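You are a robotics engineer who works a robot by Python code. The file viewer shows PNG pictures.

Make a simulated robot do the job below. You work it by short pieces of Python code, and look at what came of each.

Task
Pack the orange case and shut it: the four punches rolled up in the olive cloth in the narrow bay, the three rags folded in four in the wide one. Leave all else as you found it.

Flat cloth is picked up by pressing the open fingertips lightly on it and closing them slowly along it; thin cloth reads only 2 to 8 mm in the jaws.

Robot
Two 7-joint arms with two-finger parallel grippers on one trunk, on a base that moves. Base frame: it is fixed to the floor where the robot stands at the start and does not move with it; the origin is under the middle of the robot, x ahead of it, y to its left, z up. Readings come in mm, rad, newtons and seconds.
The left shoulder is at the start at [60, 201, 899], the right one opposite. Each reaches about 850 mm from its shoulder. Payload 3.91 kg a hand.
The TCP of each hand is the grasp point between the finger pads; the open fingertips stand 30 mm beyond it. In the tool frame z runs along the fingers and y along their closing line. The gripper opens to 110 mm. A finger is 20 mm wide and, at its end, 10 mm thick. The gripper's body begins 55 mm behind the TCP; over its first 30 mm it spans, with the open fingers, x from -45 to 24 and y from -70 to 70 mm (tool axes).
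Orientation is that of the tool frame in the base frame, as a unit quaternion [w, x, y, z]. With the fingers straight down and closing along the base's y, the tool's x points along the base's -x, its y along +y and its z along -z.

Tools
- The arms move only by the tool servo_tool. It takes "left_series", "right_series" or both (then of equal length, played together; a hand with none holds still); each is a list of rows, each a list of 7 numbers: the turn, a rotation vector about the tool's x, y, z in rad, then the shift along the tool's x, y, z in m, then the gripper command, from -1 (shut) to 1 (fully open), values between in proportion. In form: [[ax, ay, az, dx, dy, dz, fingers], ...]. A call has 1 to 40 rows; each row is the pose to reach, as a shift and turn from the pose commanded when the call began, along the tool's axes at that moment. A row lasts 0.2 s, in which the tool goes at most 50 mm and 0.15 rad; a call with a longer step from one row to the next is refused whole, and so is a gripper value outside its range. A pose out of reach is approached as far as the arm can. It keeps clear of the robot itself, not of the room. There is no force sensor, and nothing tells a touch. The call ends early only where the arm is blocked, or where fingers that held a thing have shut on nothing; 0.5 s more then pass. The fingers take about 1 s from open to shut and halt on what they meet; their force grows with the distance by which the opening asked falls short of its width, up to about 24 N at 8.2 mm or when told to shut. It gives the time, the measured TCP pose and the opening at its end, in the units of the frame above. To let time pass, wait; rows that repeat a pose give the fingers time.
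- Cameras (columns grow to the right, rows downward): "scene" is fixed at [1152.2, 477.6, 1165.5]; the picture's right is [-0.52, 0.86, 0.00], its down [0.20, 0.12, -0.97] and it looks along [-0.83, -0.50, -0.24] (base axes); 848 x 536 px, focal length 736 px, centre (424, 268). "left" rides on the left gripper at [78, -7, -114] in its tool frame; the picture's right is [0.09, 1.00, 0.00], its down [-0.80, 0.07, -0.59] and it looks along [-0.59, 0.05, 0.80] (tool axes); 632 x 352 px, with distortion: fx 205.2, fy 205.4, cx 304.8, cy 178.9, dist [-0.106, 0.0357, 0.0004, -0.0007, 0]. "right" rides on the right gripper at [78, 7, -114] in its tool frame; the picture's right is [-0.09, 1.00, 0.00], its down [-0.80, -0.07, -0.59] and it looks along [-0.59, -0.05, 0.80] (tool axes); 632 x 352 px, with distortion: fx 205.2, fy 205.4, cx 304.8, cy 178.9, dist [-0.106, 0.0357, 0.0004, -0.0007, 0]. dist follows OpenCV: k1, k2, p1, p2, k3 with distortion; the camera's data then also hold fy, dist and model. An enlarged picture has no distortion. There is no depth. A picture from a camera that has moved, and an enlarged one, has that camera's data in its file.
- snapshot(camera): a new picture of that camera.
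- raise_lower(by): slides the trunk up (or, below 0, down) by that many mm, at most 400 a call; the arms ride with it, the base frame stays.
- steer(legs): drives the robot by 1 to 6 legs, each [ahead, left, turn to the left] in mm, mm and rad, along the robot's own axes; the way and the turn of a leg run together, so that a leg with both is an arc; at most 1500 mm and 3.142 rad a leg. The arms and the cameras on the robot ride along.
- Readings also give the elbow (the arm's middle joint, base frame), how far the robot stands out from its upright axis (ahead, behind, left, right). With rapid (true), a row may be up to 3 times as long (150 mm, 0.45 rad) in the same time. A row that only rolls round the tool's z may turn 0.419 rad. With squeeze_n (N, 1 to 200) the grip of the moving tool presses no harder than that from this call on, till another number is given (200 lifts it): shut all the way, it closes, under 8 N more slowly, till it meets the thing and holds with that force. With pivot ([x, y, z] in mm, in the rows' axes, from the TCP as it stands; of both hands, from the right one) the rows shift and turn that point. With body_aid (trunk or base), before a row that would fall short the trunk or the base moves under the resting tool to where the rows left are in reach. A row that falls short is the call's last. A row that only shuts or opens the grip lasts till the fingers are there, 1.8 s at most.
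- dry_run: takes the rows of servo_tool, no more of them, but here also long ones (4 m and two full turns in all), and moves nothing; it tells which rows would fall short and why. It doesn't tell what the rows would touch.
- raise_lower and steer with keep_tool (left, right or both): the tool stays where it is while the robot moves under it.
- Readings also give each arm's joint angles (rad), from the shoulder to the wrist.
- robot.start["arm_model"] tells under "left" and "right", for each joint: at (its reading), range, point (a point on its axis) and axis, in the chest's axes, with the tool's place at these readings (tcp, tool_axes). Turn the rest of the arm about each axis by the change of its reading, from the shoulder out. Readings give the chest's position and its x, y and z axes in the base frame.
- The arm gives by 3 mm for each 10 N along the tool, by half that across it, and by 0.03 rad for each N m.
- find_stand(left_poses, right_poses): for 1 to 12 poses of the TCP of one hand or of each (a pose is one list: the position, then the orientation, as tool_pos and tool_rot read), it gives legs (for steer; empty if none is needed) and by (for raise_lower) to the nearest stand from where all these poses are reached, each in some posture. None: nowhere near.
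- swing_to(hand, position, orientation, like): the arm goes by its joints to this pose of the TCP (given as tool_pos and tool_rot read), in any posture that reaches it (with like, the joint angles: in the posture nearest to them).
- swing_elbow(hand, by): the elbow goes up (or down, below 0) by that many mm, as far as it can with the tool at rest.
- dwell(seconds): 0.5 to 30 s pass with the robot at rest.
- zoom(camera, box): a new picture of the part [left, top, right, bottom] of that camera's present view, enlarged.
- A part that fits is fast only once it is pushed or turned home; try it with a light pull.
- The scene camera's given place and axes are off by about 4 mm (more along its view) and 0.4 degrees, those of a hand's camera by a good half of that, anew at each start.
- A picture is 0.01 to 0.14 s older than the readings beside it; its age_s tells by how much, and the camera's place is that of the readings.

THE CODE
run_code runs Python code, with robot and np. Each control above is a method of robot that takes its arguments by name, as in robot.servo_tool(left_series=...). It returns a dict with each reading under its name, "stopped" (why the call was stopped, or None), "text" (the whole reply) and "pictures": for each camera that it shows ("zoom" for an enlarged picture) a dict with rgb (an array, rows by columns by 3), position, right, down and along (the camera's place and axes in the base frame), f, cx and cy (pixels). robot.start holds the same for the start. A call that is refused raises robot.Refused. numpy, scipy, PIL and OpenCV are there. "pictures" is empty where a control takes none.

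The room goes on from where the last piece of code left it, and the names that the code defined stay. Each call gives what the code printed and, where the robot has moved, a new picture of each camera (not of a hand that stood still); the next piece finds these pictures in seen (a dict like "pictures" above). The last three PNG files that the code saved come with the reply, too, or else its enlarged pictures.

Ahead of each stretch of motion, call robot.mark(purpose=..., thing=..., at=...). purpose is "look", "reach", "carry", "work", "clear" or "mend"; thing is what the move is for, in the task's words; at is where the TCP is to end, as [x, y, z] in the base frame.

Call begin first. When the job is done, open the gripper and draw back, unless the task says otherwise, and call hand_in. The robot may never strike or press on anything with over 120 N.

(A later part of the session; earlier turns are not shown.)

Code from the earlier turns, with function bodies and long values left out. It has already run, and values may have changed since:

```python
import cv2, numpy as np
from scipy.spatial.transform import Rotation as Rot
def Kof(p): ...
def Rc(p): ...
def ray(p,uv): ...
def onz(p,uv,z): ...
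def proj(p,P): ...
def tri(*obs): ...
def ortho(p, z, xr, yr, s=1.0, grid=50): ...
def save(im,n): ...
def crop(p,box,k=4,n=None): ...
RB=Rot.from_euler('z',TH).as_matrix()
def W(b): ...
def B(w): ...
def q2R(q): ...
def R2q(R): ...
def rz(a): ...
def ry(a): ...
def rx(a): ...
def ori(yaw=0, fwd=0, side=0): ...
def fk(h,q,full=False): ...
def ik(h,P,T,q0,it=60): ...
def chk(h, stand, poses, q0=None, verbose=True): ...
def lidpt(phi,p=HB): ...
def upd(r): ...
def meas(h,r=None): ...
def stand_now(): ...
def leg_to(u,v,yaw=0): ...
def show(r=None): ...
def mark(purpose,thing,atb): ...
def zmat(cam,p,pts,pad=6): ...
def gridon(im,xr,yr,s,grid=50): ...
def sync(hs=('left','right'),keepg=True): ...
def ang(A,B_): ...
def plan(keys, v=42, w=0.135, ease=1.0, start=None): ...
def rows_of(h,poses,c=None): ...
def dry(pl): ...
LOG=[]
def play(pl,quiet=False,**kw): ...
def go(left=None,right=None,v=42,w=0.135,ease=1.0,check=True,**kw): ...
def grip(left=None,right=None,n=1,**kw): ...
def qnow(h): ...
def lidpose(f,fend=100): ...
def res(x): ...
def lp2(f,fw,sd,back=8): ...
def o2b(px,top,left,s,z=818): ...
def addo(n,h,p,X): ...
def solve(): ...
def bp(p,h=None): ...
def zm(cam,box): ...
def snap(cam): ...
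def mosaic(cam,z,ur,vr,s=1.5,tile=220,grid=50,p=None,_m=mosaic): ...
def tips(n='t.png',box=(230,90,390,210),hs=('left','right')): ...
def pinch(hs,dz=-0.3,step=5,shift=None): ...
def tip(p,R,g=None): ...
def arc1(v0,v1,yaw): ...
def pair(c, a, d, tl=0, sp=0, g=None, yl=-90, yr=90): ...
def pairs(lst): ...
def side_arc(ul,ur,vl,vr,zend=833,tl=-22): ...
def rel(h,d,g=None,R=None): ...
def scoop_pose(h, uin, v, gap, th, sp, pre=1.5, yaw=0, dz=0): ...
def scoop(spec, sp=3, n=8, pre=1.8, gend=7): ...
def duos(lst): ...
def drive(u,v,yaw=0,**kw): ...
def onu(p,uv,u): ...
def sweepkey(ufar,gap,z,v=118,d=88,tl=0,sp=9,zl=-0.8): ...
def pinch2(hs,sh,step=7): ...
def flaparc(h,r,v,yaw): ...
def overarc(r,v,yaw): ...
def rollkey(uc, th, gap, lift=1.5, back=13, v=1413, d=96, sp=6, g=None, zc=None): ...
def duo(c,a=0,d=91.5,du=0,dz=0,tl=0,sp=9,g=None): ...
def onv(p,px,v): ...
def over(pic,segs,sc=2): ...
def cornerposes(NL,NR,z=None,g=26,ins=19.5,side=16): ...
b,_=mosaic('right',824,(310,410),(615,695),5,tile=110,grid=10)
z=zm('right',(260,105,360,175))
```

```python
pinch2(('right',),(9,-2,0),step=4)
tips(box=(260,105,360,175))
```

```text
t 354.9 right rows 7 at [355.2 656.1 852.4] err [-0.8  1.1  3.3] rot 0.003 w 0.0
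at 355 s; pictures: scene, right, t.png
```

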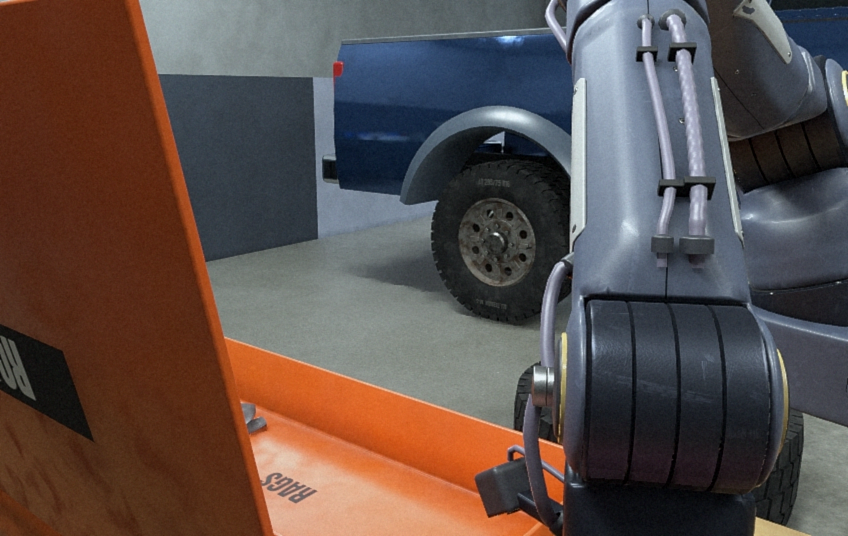

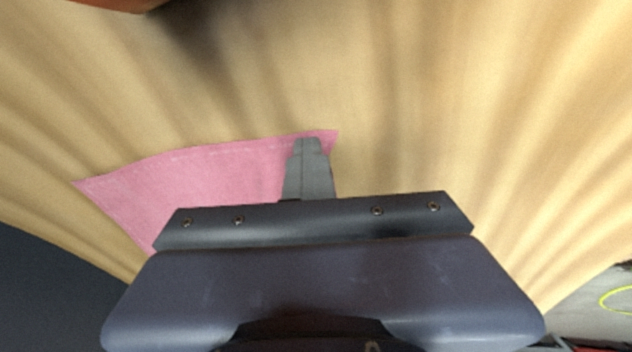

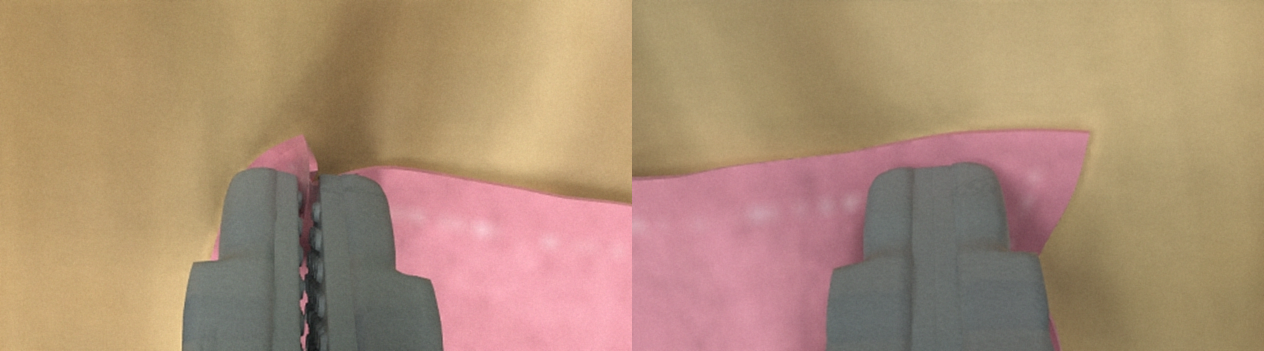

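```python
import re, json
def parse(t):
    d={}
    for k in ('clock','left_tool_pos','left_tool_rot','left_gripper_width','right_tool_pos','right_tool_rot','right_gripper_width'):
        m=re.search(k+r': (.*)',t); d[k]=json.loads(m.group(1)) if m else None
    return d
PL=[parse(t) for t in LOG]
def Rq(q): return RB.T@Rot.from_quat([q[1],q[2],q[3],q[0]]).as_matrix()
for i in range(1,len(PL)):
    a,b=PL[i-1],PL[i]
    for h in ('left','right'):
        if a[h+'_gripper_width'] is None or b[h+'_gripper_width'] is None: continue
        if a[h+'_gripper_width']>20 and b[h+'_gripper_width']<9 and b[h+'_tool_pos'][2]<858:
            Ra,Rb_=Rq(a[h+'_tool_rot']),Rq(b[h+'_tool_rot']); pa,pb=B(a[h+'_tool_pos']),B(b[h+'_tool_pos'])
            print('%6.1f %-5s open %4.1f -> %3.1f  z %.1f %.1f  y=(%5.2f %5.2f) ytilt %+.4f %+.4f  xtilt %+.3f  shift %s'%(b['clock'],h,a[h+'_gripper_width'],b[h+'_gripper_width'],pa[2],pb[2],Ra[0,1],Ra[1,1],Ra[2,1],Rb_[2,1],Ra[2,0],np.round(pb-pa,1)[:2]), np.round(pa[:2]))
```

```text
47.2 left  open 40.0 -> 0.0  z 853.3 851.8  y=( 1.00  0.00) ytilt -0.0041 -0.0028  xtilt -0.002  shift [ 0.2 -0.2] [267. 876.]
  47.2 right open 40.0 -> 3.1  z 852.8 852.6  y=(-1.00  0.00) ytilt +0.0030 -0.0028  xtilt -0.003  shift [-0.4  1.2] [268. 652.]
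  57.2 left  open 40.0 -> 4.0  z 851.5 851.5  y=( 1.00  0.00) ytilt -0.0028 +0.0015  xtilt -0.000  shift [-1.8 -0.3] [268. 874.]
 103.0 left  open 25.8 -> 3.4  z 851.6 851.9  y=( 0.98  0.22) ytilt +0.0028 +0.0058  xtilt -0.000  shift [-0.  -0.4] [109. 847.]
 103.0 right open 26.0 -> 1.4  z 852.4 852.4  y=(-0.98  0.18) ytilt +0.0032 -0.0036  xtilt -0.002  shift [ 0.5 -0.1] [126. 705.]
 113.7 right open 30.4 -> 3.1  z 852.2 852.5  y=(-0.99  0.12) ytilt -0.0028 -0.0046  xtilt -0.000  shift [1.1 0. ] [126. 701.]
 137.1 left  open 36.2 -> 2.3  z 855.6 853.1  y=( 0.99  0.00) ytilt +0.1139 +0.2753  xtilt -0.058  shift [9.6 0. ] [ 35. 880.]
 137.1 right open 40.0 -> 2.9  z 853.9 855.0  y=(-0.99  0.01) ytilt -0.1026 -0.2464  xtilt -0.053  shift [12.   0.2] [ 34. 776.]
 156.7 left  open 31.2 -> 0.5  z 853.4 853.3  y=( 0.98 -0.21) ytilt +0.0024 -0.0004  xtilt -0.158  shift [-0.1 -0.2] [253. 881.]
 156.7 right open 31.7 -> 6.2  z 854.4 854.5  y=(-0.98  0.21) ytilt -0.0025 -0.0068  xtilt -0.162  shift [0.7 0.2] [234. 784.]
 165.5 left  open 32.3 -> 2.8  z 852.6 852.6  y=( 0.98 -0.21) ytilt +0.0035 +0.0029  xtilt -0.157  shift [ 0.6 -0. ] [241. 885.]
 251.6 left  open 26.3 -> 2.3  z 851.5 851.5  y=( 1.00 -0.00) ytilt -0.0026 +0.0000  xtilt -0.003  shift [ 9.6 -0.4] [  59. 1507.]
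 251.6 right open 26.3 -> 2.9  z 852.0 852.1  y=(-1.00 -0.00) ytilt -0.0056 +0.0000  xtilt -0.000  shift [10.1  0.1] [  55. 1257.]
 270.6 left  open 26.2 -> 2.8  z 851.4 851.4  y=( 1.00  0.00) ytilt -0.0030 +0.0098  xtilt +0.003  shift [-9.  -0.2] [ 360. 1497.]
 270.6 right open 26.2 -> 2.8  z 852.5 852.5  y=(-1.00 -0.00) ytilt -0.0015 -0.0115  xtilt +0.001  shift [-9.   0.4] [ 356. 1247.]
 350.8 left  open 25.8 -> 2.2  z 851.5 851.7  y=( 1.00  0.03) ytilt +0.0013 +0.0003  xtilt +0.001  shift [10.7 -0.6] [359. 880.]
 350.8 right open 25.8 -> 0.0  z 852.3 852.4  y=(-0.99  0.10) ytilt +0.0003 -0.0034  xtilt -0.003  shift [10.1 -0.3] [344. 653.]
 354.9 right open 26.2 -> 0.0  z 852.4 852.4  y=(-0.97  0.23) ytilt -0.0016 -0.0011  xtilt +0.001  shift [ 8.1 -0.9] [347. 657.]
at 355 s; pictures: none, as the robot has not moved
```

```python
go(right=[((355,655.5,859),ori(77),4),((354,656,860),ori(77),34)],v=4,ease=0.3,check=False)
z=zm('right',(260,105,360,175)); save(z['rgb'],'t.png')
b,_=mosaic('right',824,(300,400),(620,700),5,tile=110,grid=10); save(b,'m.png')
```

```text
t 356.0 right rows 4 at [353.6 656.  860.1] err [-0.4 -0.   0.1] rot 0.003 w 34.0
at 356 s; pictures: scene, right, t.png, m.png
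```

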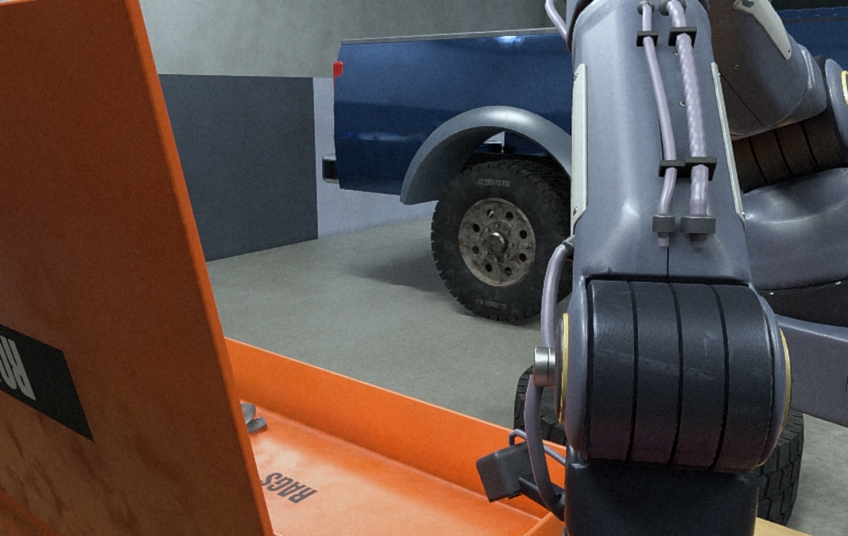

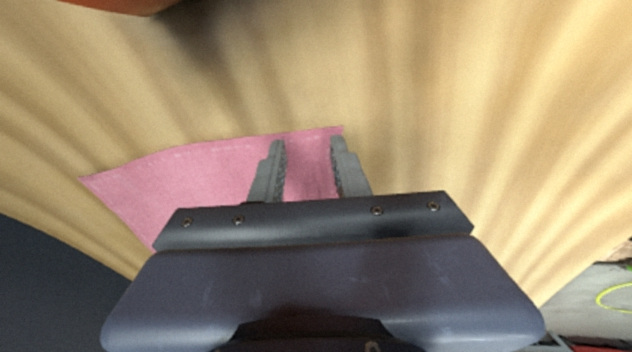

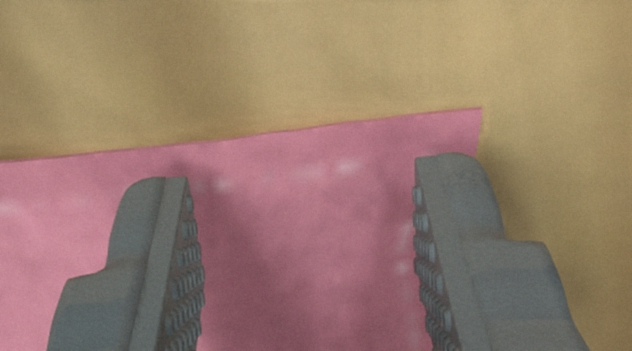

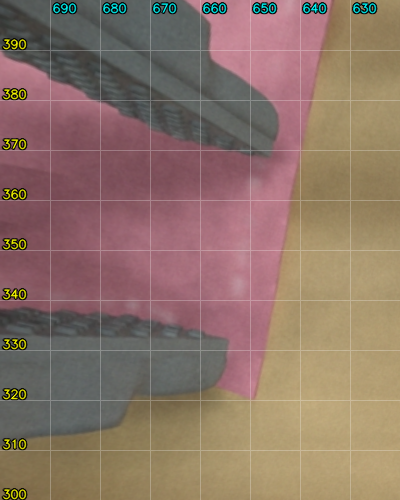

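```python
go(right=[((351.7,660,856),ori(77),34),((351.7,660,848.2),ori(77),34)],v=[8,5],check=False)
z0=zm('right',(260,105,360,175))
pinch2(('right',),(0,0,0),step=5)
save(np.hstack([z0['rgb'],zm('right',(260,105,360,175))['rgb']]),'t.png')
```

```text
t 357.1 right rows 5 at [352.  660.4 852.3] err [0.3 0.4 4.1] rot 0.004 w 33.8
t 364.9 right rows 8 at [352.9 660.6 852.3] err [1.2 0.6 4.1] rot 0.004 w 2.8
at 365 s; pictures: scene, right, t.png
```

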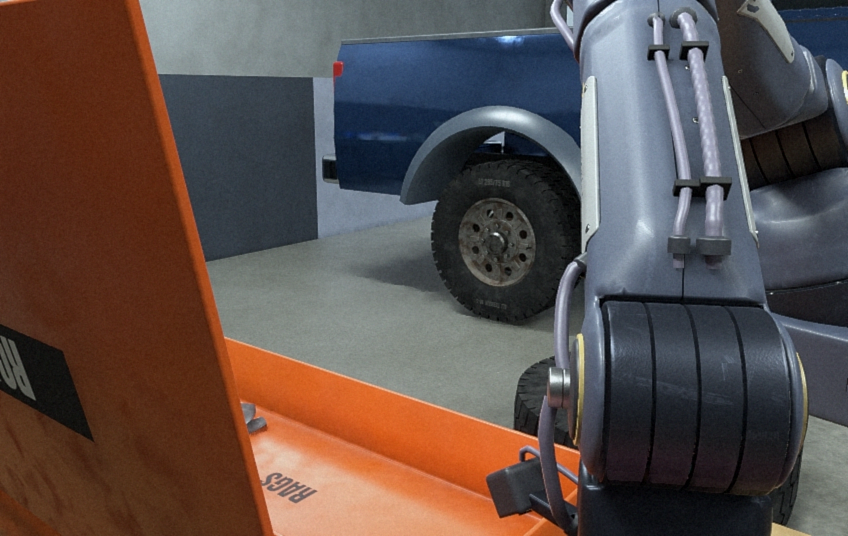

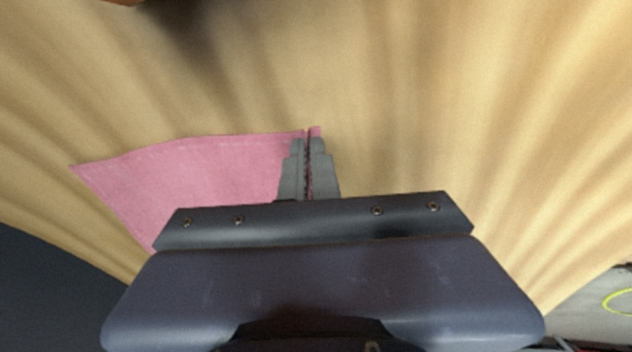

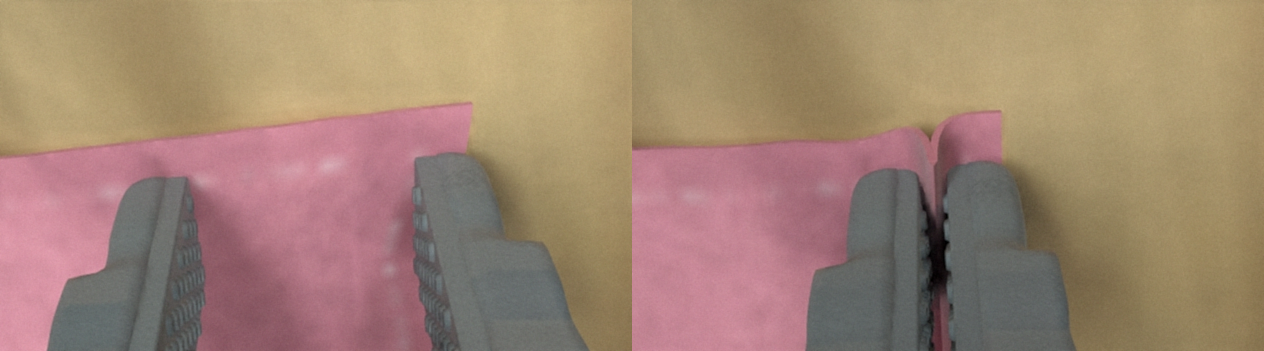

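```python
def P2(c,a,d=224,dz=9,tl=0,g=None,du=0): return dict(c=c,a=a,d=d,dz=dz,tl=tl,sp=0,g=g,du=du)
k1=duos([P2((362,770,860),-4,221,3),P2((352,776,960),-4,223),P2((310,800,1062),-22),P2((245,840,1082),-65),P2((225,859,1078),-90)])
k2=duos([P2((225,858,1052),-90),P2((225,845,1035),-90),P2((225,805,1007),-90),P2((225,722,918),-90)])
k3=duos([P2((225,790,880),-90),P2((225,816,832),-90)])
for h in k1: 
    o=chk(h,stand_now(),[x[:2] for x in k1[h]+k2[h]+k3[h]],qnow(h),verbose=False); print(h,np.round(np.array(o),2).tolist())
mark('carry','pink rag',(225,859,1108))
r=go(**k1,v=[16,28,28,28,28]); show()
tips(box=(200,40,420,200))
```

```text
left [[0.0, 0.0, 0.78, 1.07], [0.0, 0.0, 0.9, 1.12], [0.0, 0.0, 0.69, 1.06], [0.0, 0.0, 0.59, 1.03], [0.0, 0.0, 0.49, 1.06], [0.0, 0.0, 0.51, 1.11], [0.0, 0.0, 0.53, 1.12], [0.0, 0.0, 0.57, 1.09], [0.0, 0.0, 0.69, 0.95], [0.0, 0.0, 0.72, 1.12], [0.0, 0.0, 0.71, 1.15]]
right [[0.0, 0.0, 0.92, 1.18], [0.0, 0.0, 0.9, 1.22], [0.0, 0.0, 0.81, 1.44], [0.0, 0.0, 0.88, 1.71], [0.0, 0.0, 0.89, 1.65], [0.0, 0.0, 0.96, 1.7], [0.0, 0.0, 0.9, 1.75], [0.0, 0.0, 0.77, 1.88], [0.0, 0.0, 0.56, 2.09], [0.0, 0.0, 0.69, 1.96], [0.0, 0.0, 0.77, 1.88]]
t 371.2 left rows 23 at [ 336.6  860.  1112.2] err [-0.4  1.  -0.3] rot 0.007 w 1.8
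t 371.2 right rows 23 at [ 113.4  860.2 1103.8] err [0.4 1.2 0.3] rot 0.006 w 2.8
t 371.2 stopped None stand [-237.4  778.9 1133.5    0.1]
  left [ 336.6  860.  1112.2] z [-0.0, 0.0, -1.0] y [-0.0, -1.0, -0.0] w 1.8 q [-0.126, 0.84, 0.417, 1.096, -0.63, 1.454, -2.571]
  right [ 113.4  860.2 1103.8] z [-0.0, 0.0, -1.0] y [0.0, 1.0, 0.0] w 2.8 q [-0.829, 0.625, 0.031, 1.665, -0.271, 1.131, 1.012]
at 372 s; pictures: scene, right, left, t.png
```

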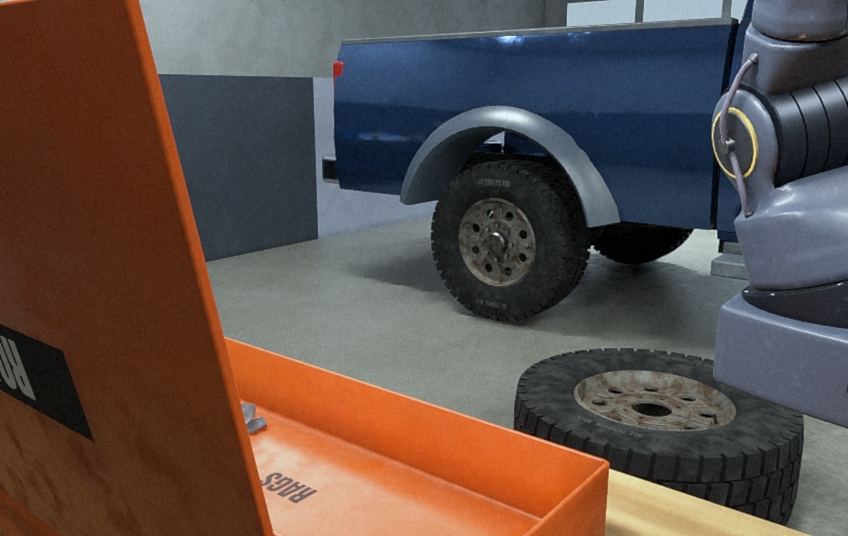

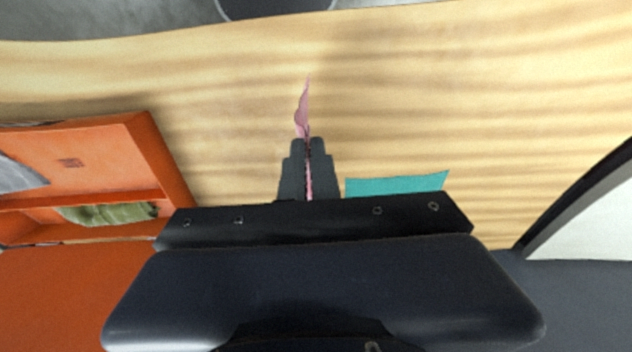

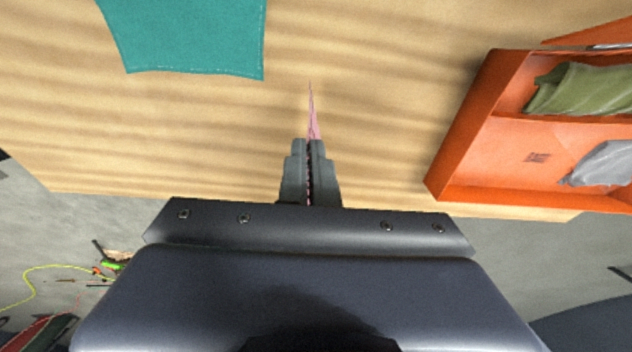

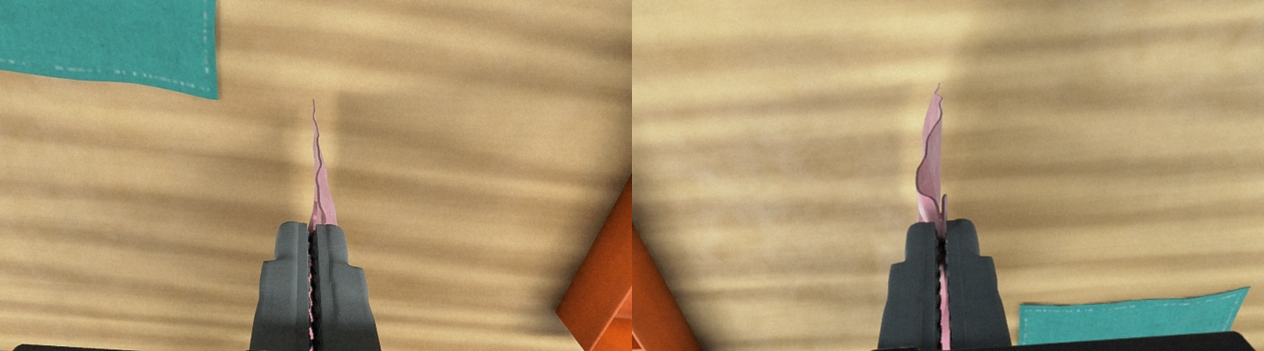

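```python
mark('work','pink rag',(225,722,948))
r=go(**k2,v=20)
a,_=mosaic('left',824,(260,400),(680,900),3.5,tile=110,grid=20)
b,_=mosaic('right',824,(50,190),(680,900),3.5,tile=110,grid=20)
save(np.vstack([a,b]),'m.png'); tips(box=(250,90,370,180))
```

```text
t 374.9 left rows 13 at [336.6 722.1 952.1] err [-0.4  0.1 -0.4] rot 0.006 w 1.8
t 374.9 right rows 13 at [113.1 722.6 943.6] err [0.1 0.6 0.1] rot 0.006 w 2.8
at 375 s; pictures: scene, right, left, m.png, t.png
```

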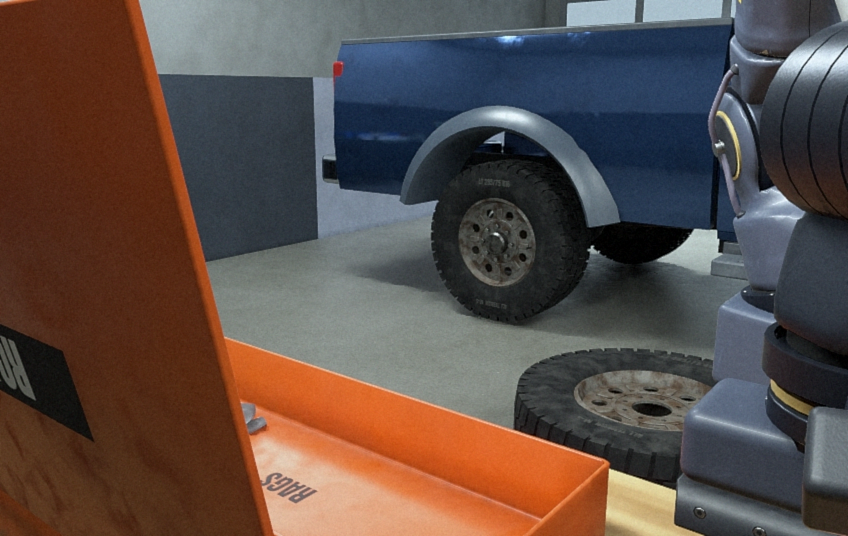

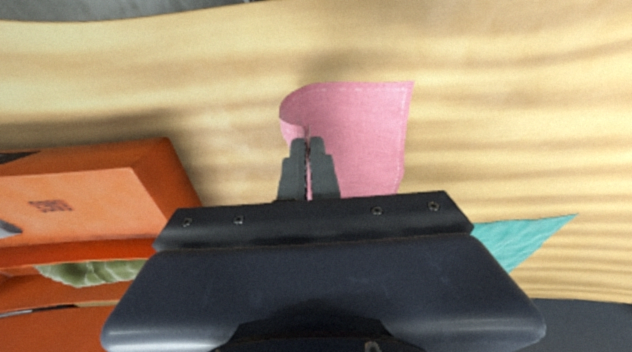

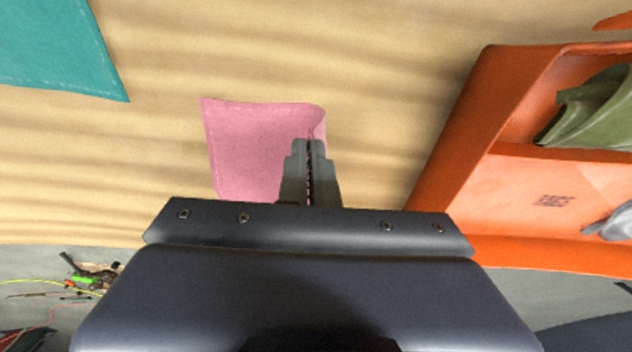

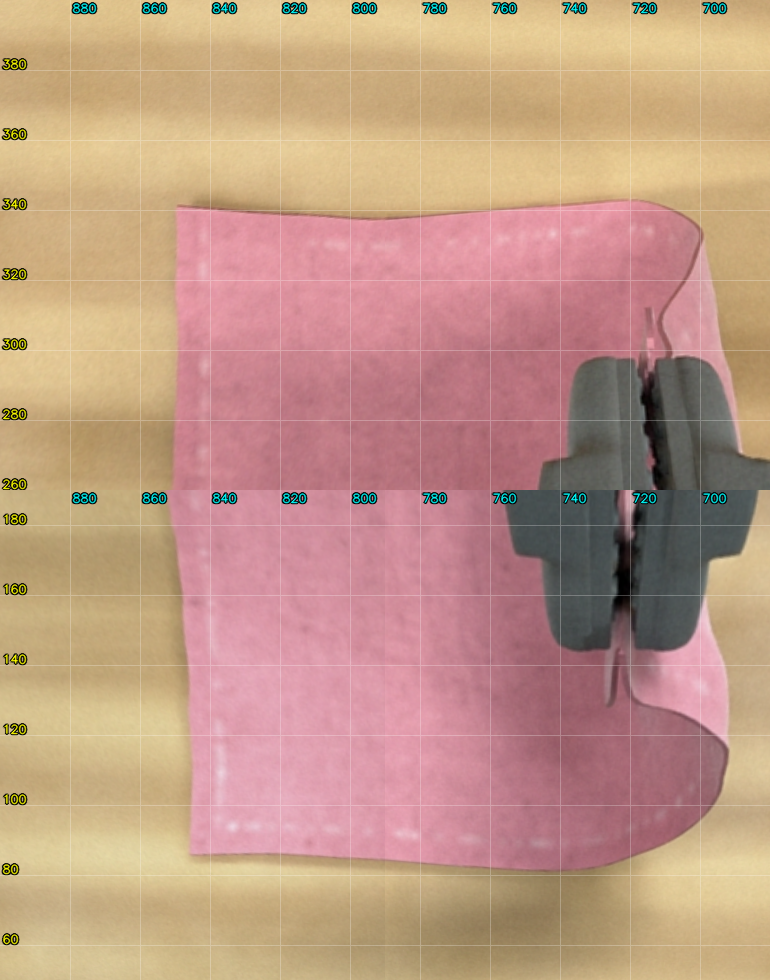

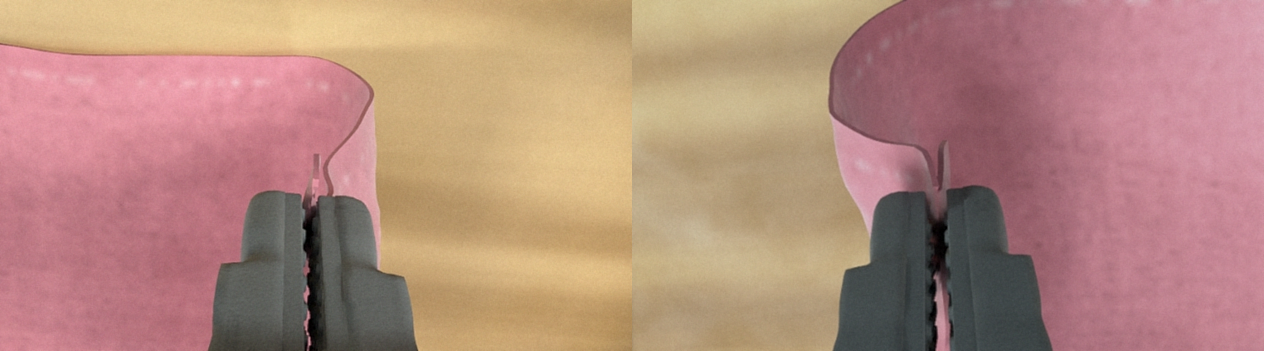

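```python
mark('work','pink rag',(214,796,860))
r=go(**duos([P2((222,748,910),-90,224,8,-3,du=-3),P2((217,785,878),-90,224,5,-8,du=-10),P2((214.5,801,848),-90,224,1,-12,du=-15),P2((214,803,829),-90,224,-0.8,-14,du=-16)]),v=[20,20,16,9])
tips('t0.png',box=(220,60,420,200))
r=go(**duos([P2((214,817,834),-90,224,-0.8,-14,du=-16,g=32)]),v=4,ease=0.3,check=False)
tips('t1.png',box=(220,60,420,200))
mark('clear','pink rag',(214,815,915))
r=go(**duos([P2((214,819,852),-90,224,0,-12,du=-14,g=34),P2((205,815,890),-88,222,0,-6,du=-10,g=34)]),v=[12,22])
a,_=mosaic('left',825,(260,370),(690,890),4,tile=110,grid=10)
b,_=mosaic('right',825,(60,170),(690,890),4,tile=110,grid=10)
save(np.vstack([a,b]),'m.png')
```

```text
t 377.4 left rows 11 at [325.8 803.9 859.7] err [-0.2  0.1  2. ] rot 0.003 w 1.8
t 377.4 right rows 11 at [102.5 788.6 859.1] err [0.5 0.8 0.6] rot 0.003 w 2.8
t 379.0 left rows 5 at [326.3 818.3 862.5] err [ 0.3  0.6 -0.2] rot 0.006 w 32.0
t 379.0 right rows 5 at [101.7 802.7 863.9] err [-0.3  0.9  0.4] rot 0.004 w 32.2
t 380.7 left rows 6 at [315.9 821.5 919.8] err [ 0.1  0.7 -0. ] rot 0.004 w 35.0
t 380.7 right rows 6 at [ 95.  803.9 919.8] err [ 0.6  0.9 -0. ] rot 0.004 w 35.2
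at 381 s; pictures: scene, right, left, t0.png, t1.png, m.png
```

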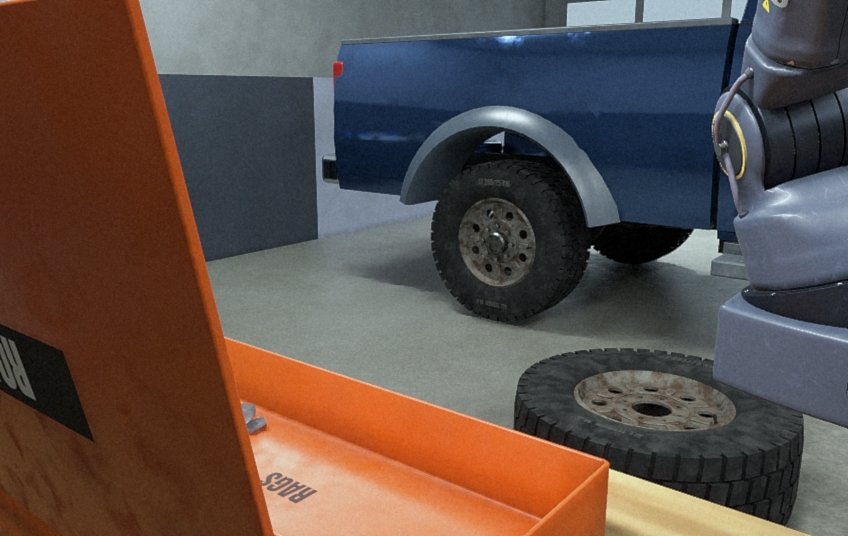

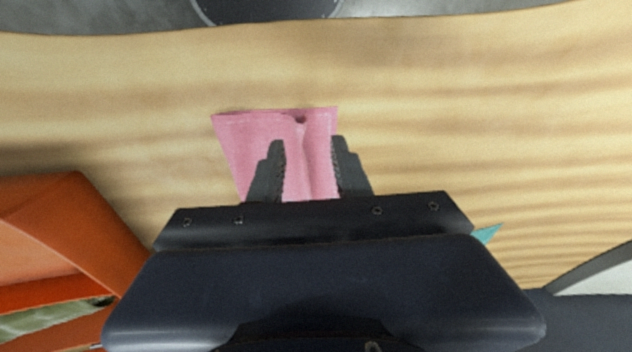

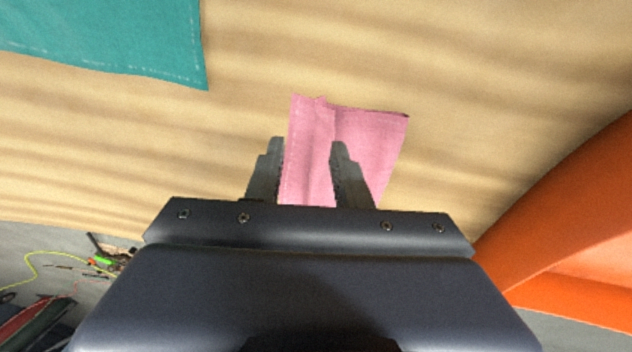

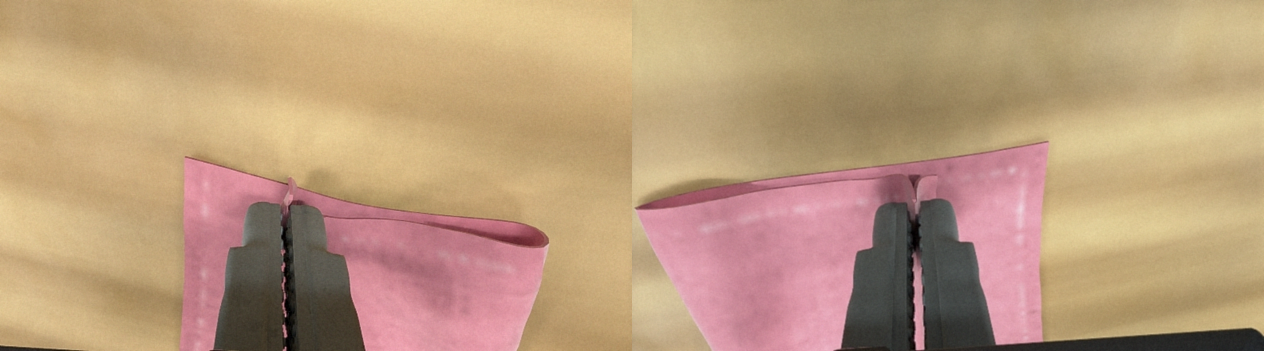

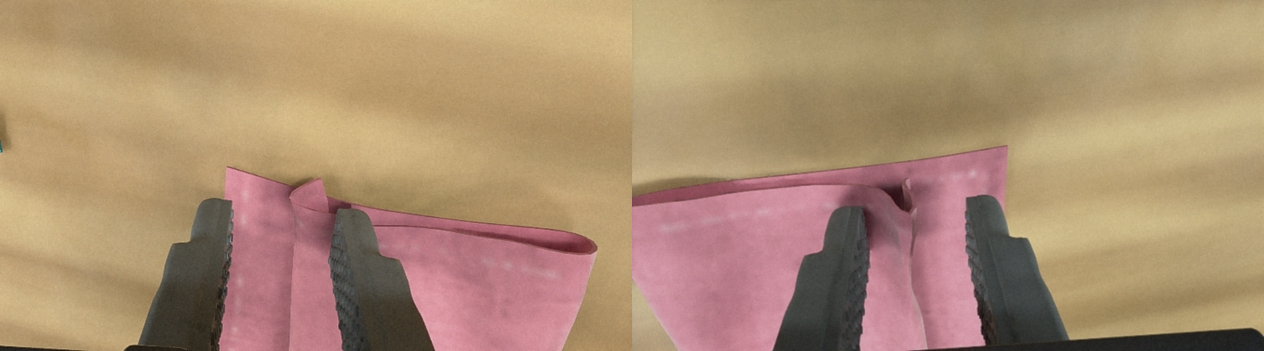

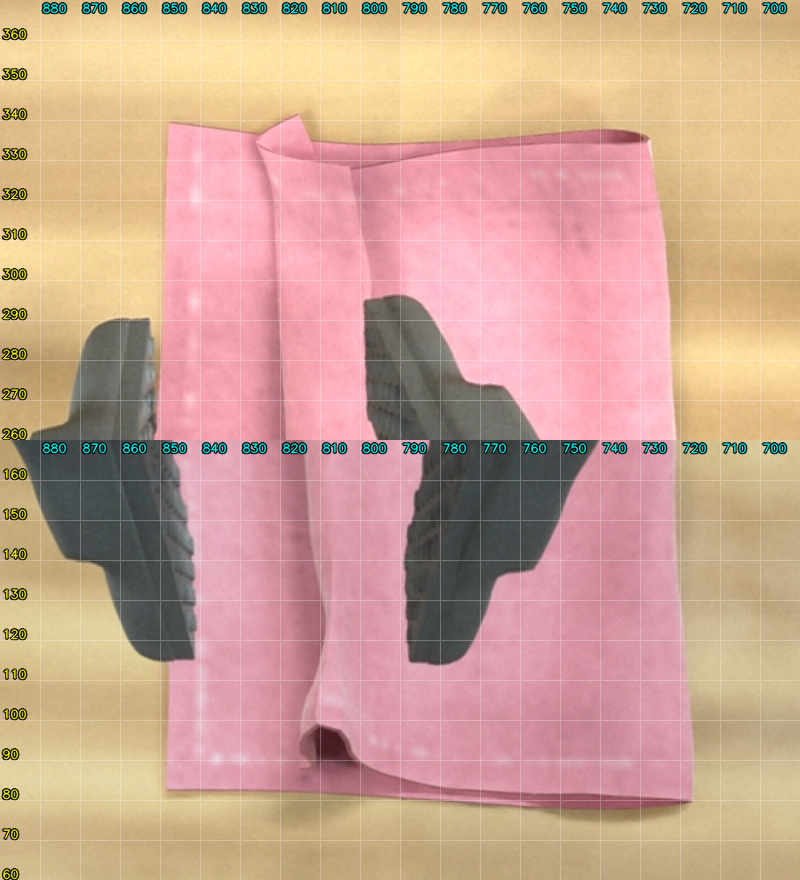

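```python
mark('mend','pink rag',(210,748,852))
r=go(**duos([P2((210,788,850),-90,180,-0.9,0,0,du=-3),P2((210,784,832),-90,180,-0.9,0,0,du=-3),P2((210,784,822),-90,180,-0.9,0,0,du=-3)]),v=[22,14,5])
r=go(**duos([P2((210,750,822),-90,180,-0.9,0,0,du=-3)]),v=7,ease=0.5,check=False)
a,_=mosaic('left',825,(260,370),(690,890),4,tile=110,grid=10)
b,_=mosaic('right',825,(60,170),(690,890),4,tile=110,grid=10)
save(np.vstack([a,b]),'m.png'); tips(box=(200,60,420,200))
```

```text
t 383.2 left rows 8 at [300.2 785.8 852.1] err [0.2 0.3 0.6] rot 0.006 w 0.0
t 383.2 right rows 8 at [120.1 783.3 852.8] err [0.1 0.8 0.3] rot 0.002 w 0.0
t 384.9 left rows 6 at [300.4 751.8 852.1] err [0.4 0.3 0.6] rot 0.006 w 0.0
t 384.9 right rows 6 at [120.1 748.1 852.7] err [ 0.1 -0.4  0.2] rot 0.002 w 0.0
at 385 s; pictures: scene, right, left, m.png, t.png
```

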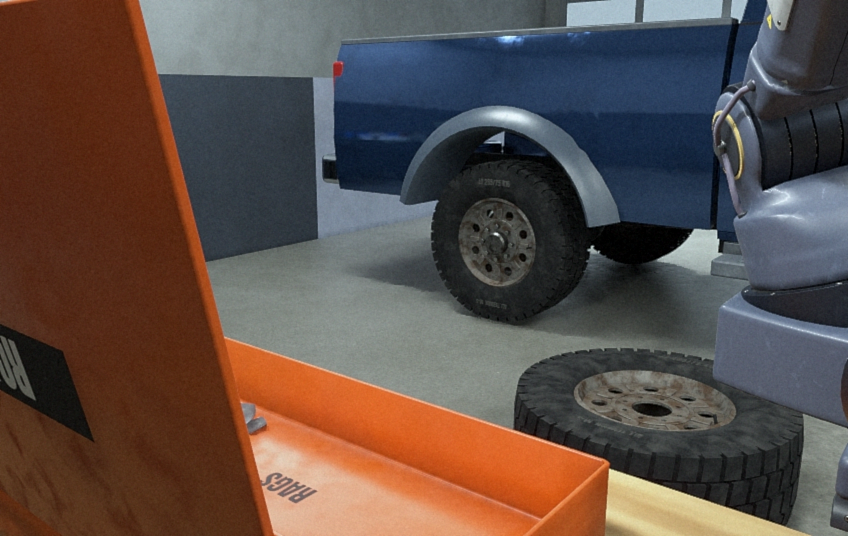

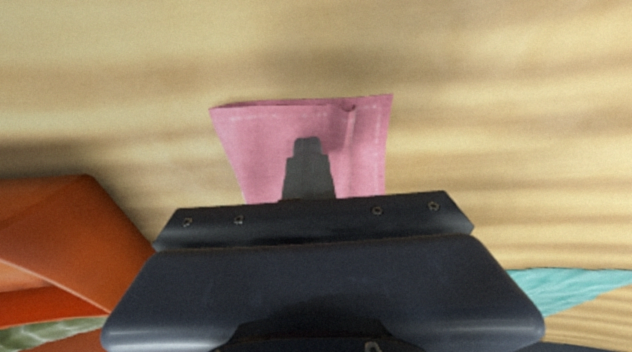

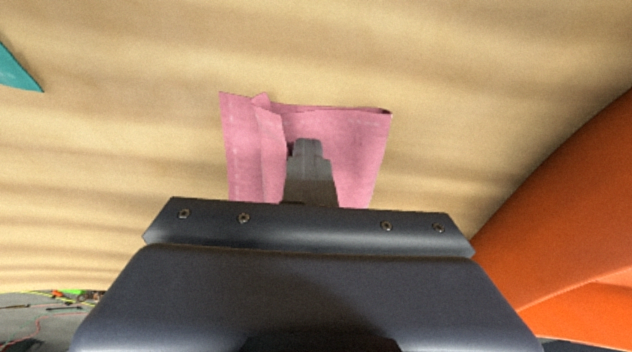

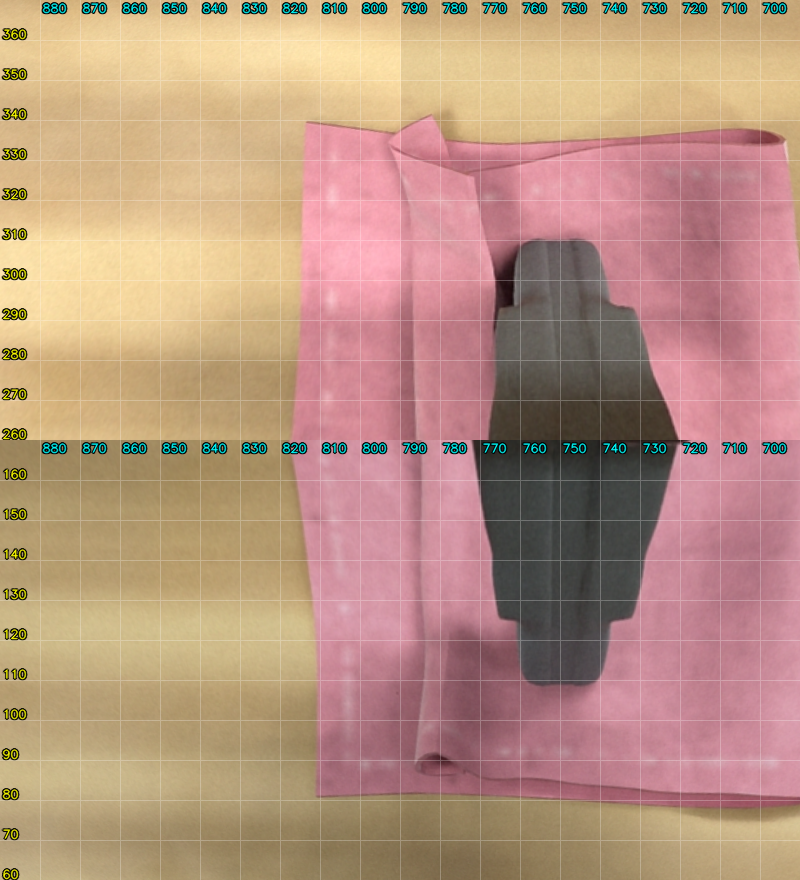

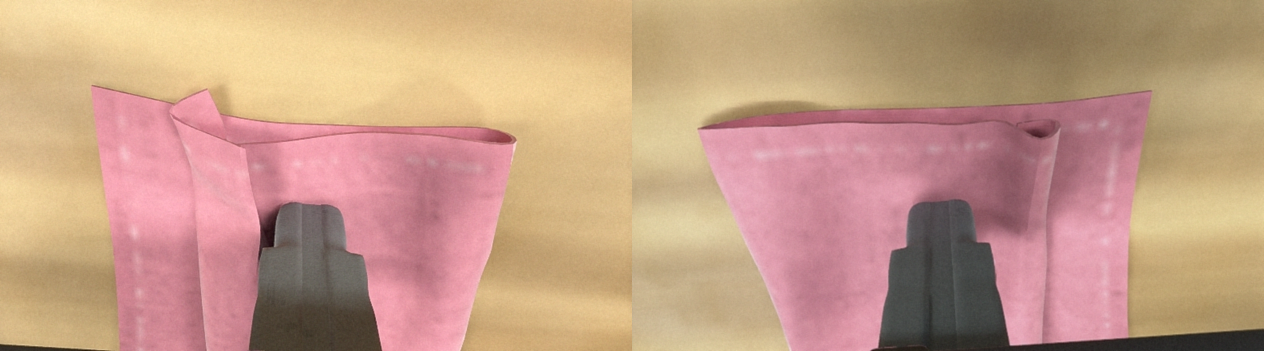

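```python
mark('mend','pink rag',(208,698,875))
r=go(**duos([P2((210,748,838),-90,184,-0.9,0,0,du=-3),P2((208,715,850),-90,208,-0.9,-4,20,du=-7),P2((208,698,845),-90,214,-0.9,-5,28,du=-8)]),v=[10,22,16])
a,_=mosaic('left',826,(270,360),(650,830),4.5,tile=110,grid=10)
b,_=mosaic('right',826,(60,150),(650,830),4.5,tile=110,grid=10)
save(np.vstack([a,b]),'m.png'); tips(box=(240,80,400,190))
```

```text
t 387.3 left rows 7 at [315.1 699.3 874.1] err [ 0.1 -0.1 -0.3] rot 0.003 w 26.5
t 387.3 right rows 7 at [100.7 691.  875.5] err [-0.3 -0.4  0.2] rot 0.003 w 27.0
at 387 s; pictures: scene, right, left, m.png, t.png
```

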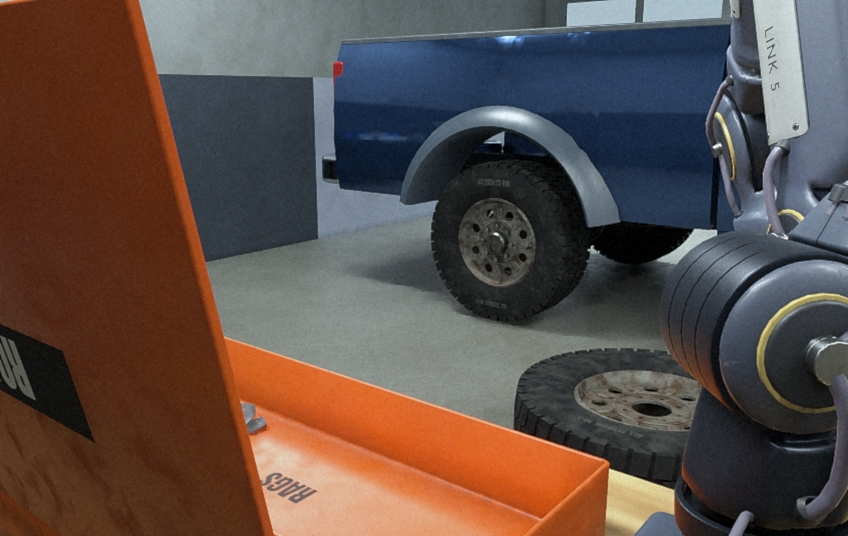

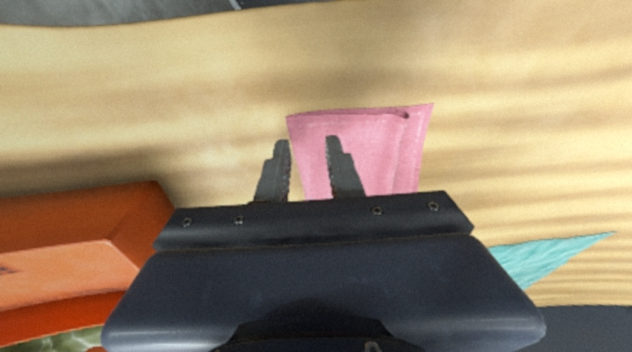

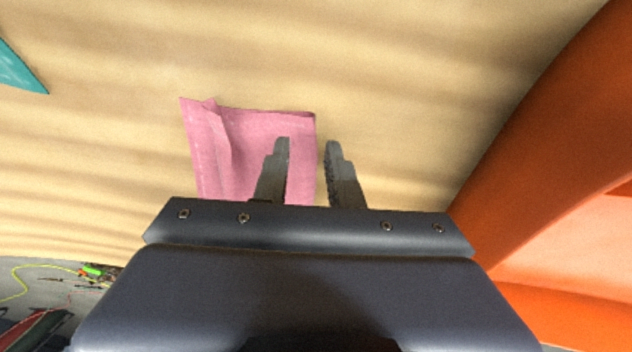

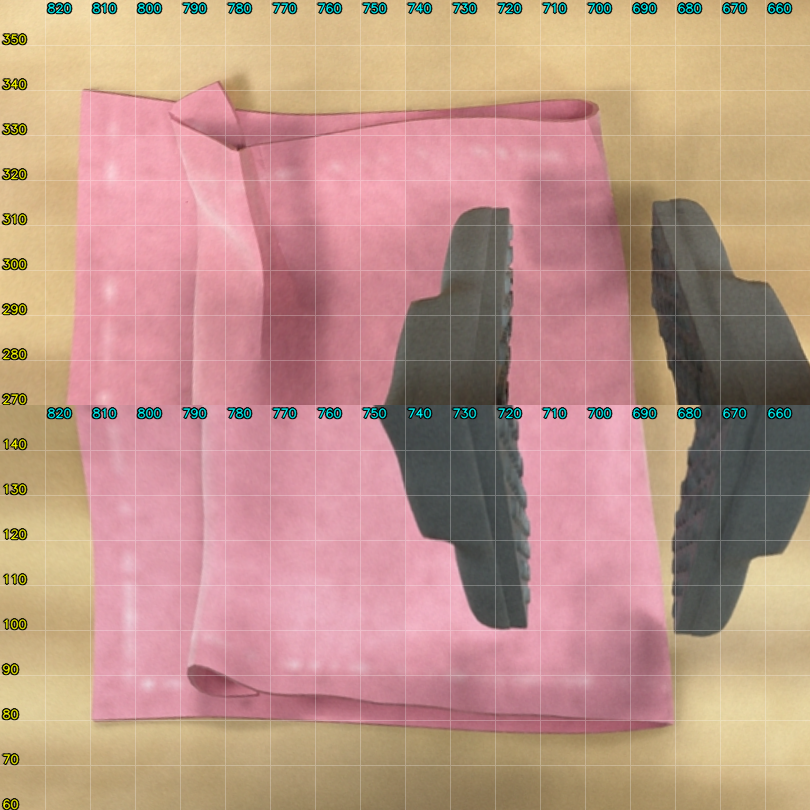

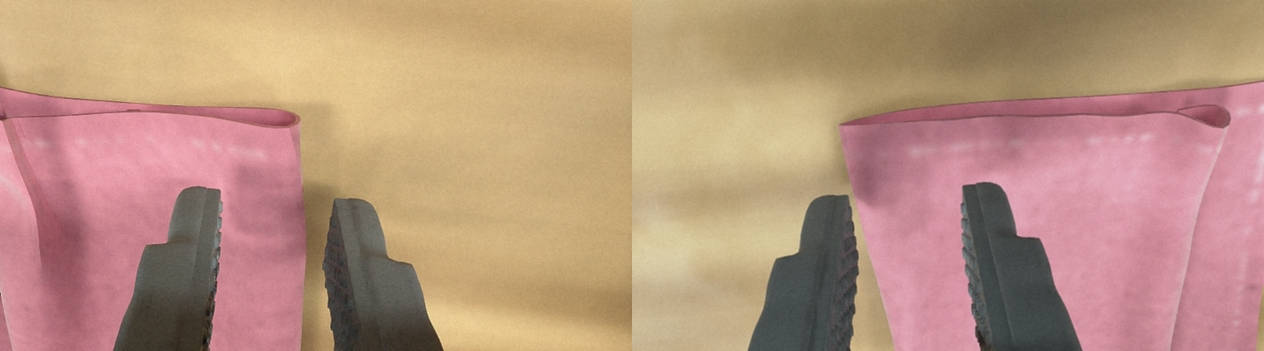

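```python
Rl=rz(-90+3)@ori(-90); Rr=rz(-90+3)@ry(2.5)@ori(90)
go(left=[tip((315,707.3,833),Rl,22),tip((315,707.3,819.3),Rl,22)],right=[tip((101,691.5,833),Rr,27),tip((101,691.5,820),Rr,27)],v=[12,5])
tips('t0.png',box=(260,105,360,175))
mark('work','pink rag',(208,702,852))
pinch2(('left','right'),(0,3,0),step=4)
tips(box=(260,105,360,175))
```

```text
t 389.1 left rows 6 at [315.6 707.1 852.2] err [ 0.6 -0.2  2.9] rot 0.005 w 21.5
t 389.1 right rows 6 at [101.3 690.4 851.9] err [0.2 0.2 1.9] rot 0.005 w 26.9
t 396.6 left rows 7 at [315.3 709.6 852.3] err [ 0.3 -0.7  3. ] rot 0.006 w 0.0
t 396.6 right rows 7 at [102.1 694.3 852.8] err [1.  1.1 2.8] rot 0.008 w 3.1
at 397 s; pictures: scene, right, left, t0.png, t.png
```

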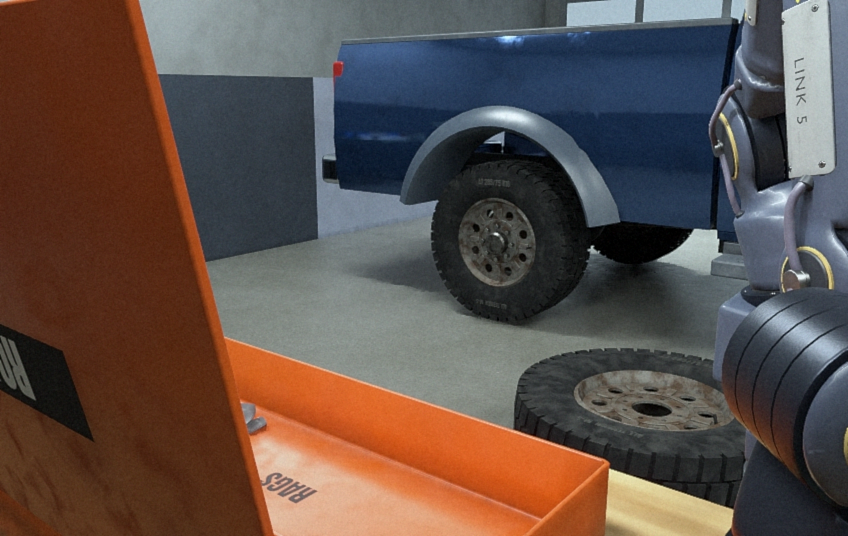

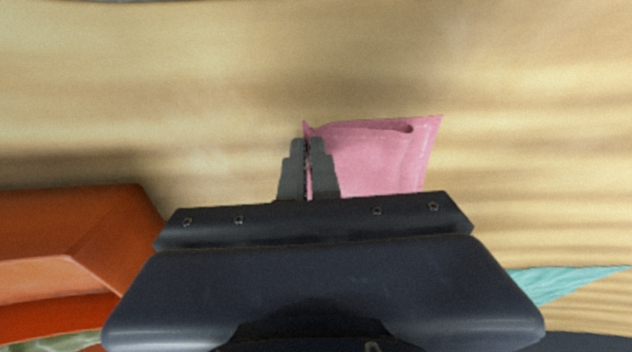

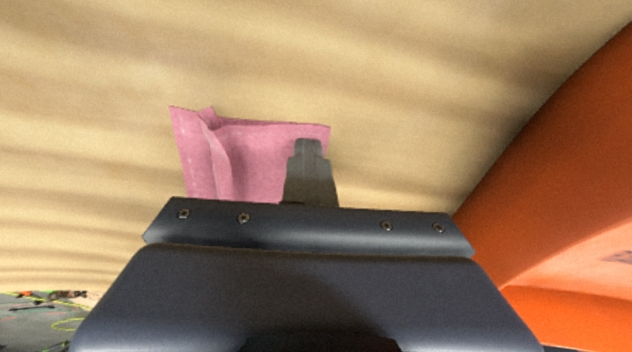

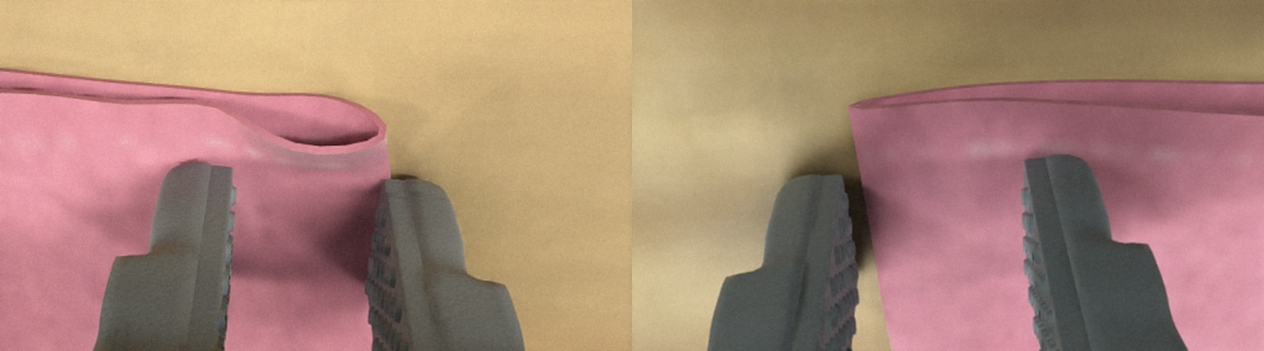

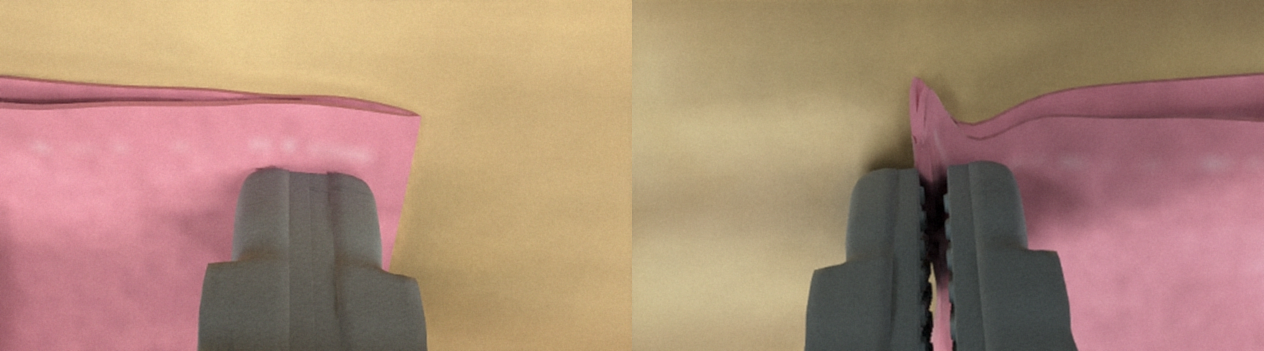

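```python
mark('mend','pink rag',(315,703,852))
Rl=rz(-90+2)@ry(2.5)@ori(-90)
go(left=[tip((315,709.6,830),Rl,4),tip((315,703.5,835),Rl,29)],v=4,ease=0.3,check=False)
z0=zm('left',(260,105,360,175)); 
go(left=[tip((315,703.5,819.3),Rl,29)],v=6,ease=0.5,check=False)
z1=zm('left',(260,105,360,175)); save(np.hstack([z0['rgb'],z1['rgb']]),'t.png')
```

```text
t 398.1 left rows 6 at [315.2 702.7 864.8] err [ 0.2  0.6 -0.2] rot 0.007 w 28.9
t 399.1 left rows 4 at [315.1 702.3 851.4] err [0.  0.1 2.1] rot 0.007 w 28.9
at 399 s; pictures: scene, left, t.png
```

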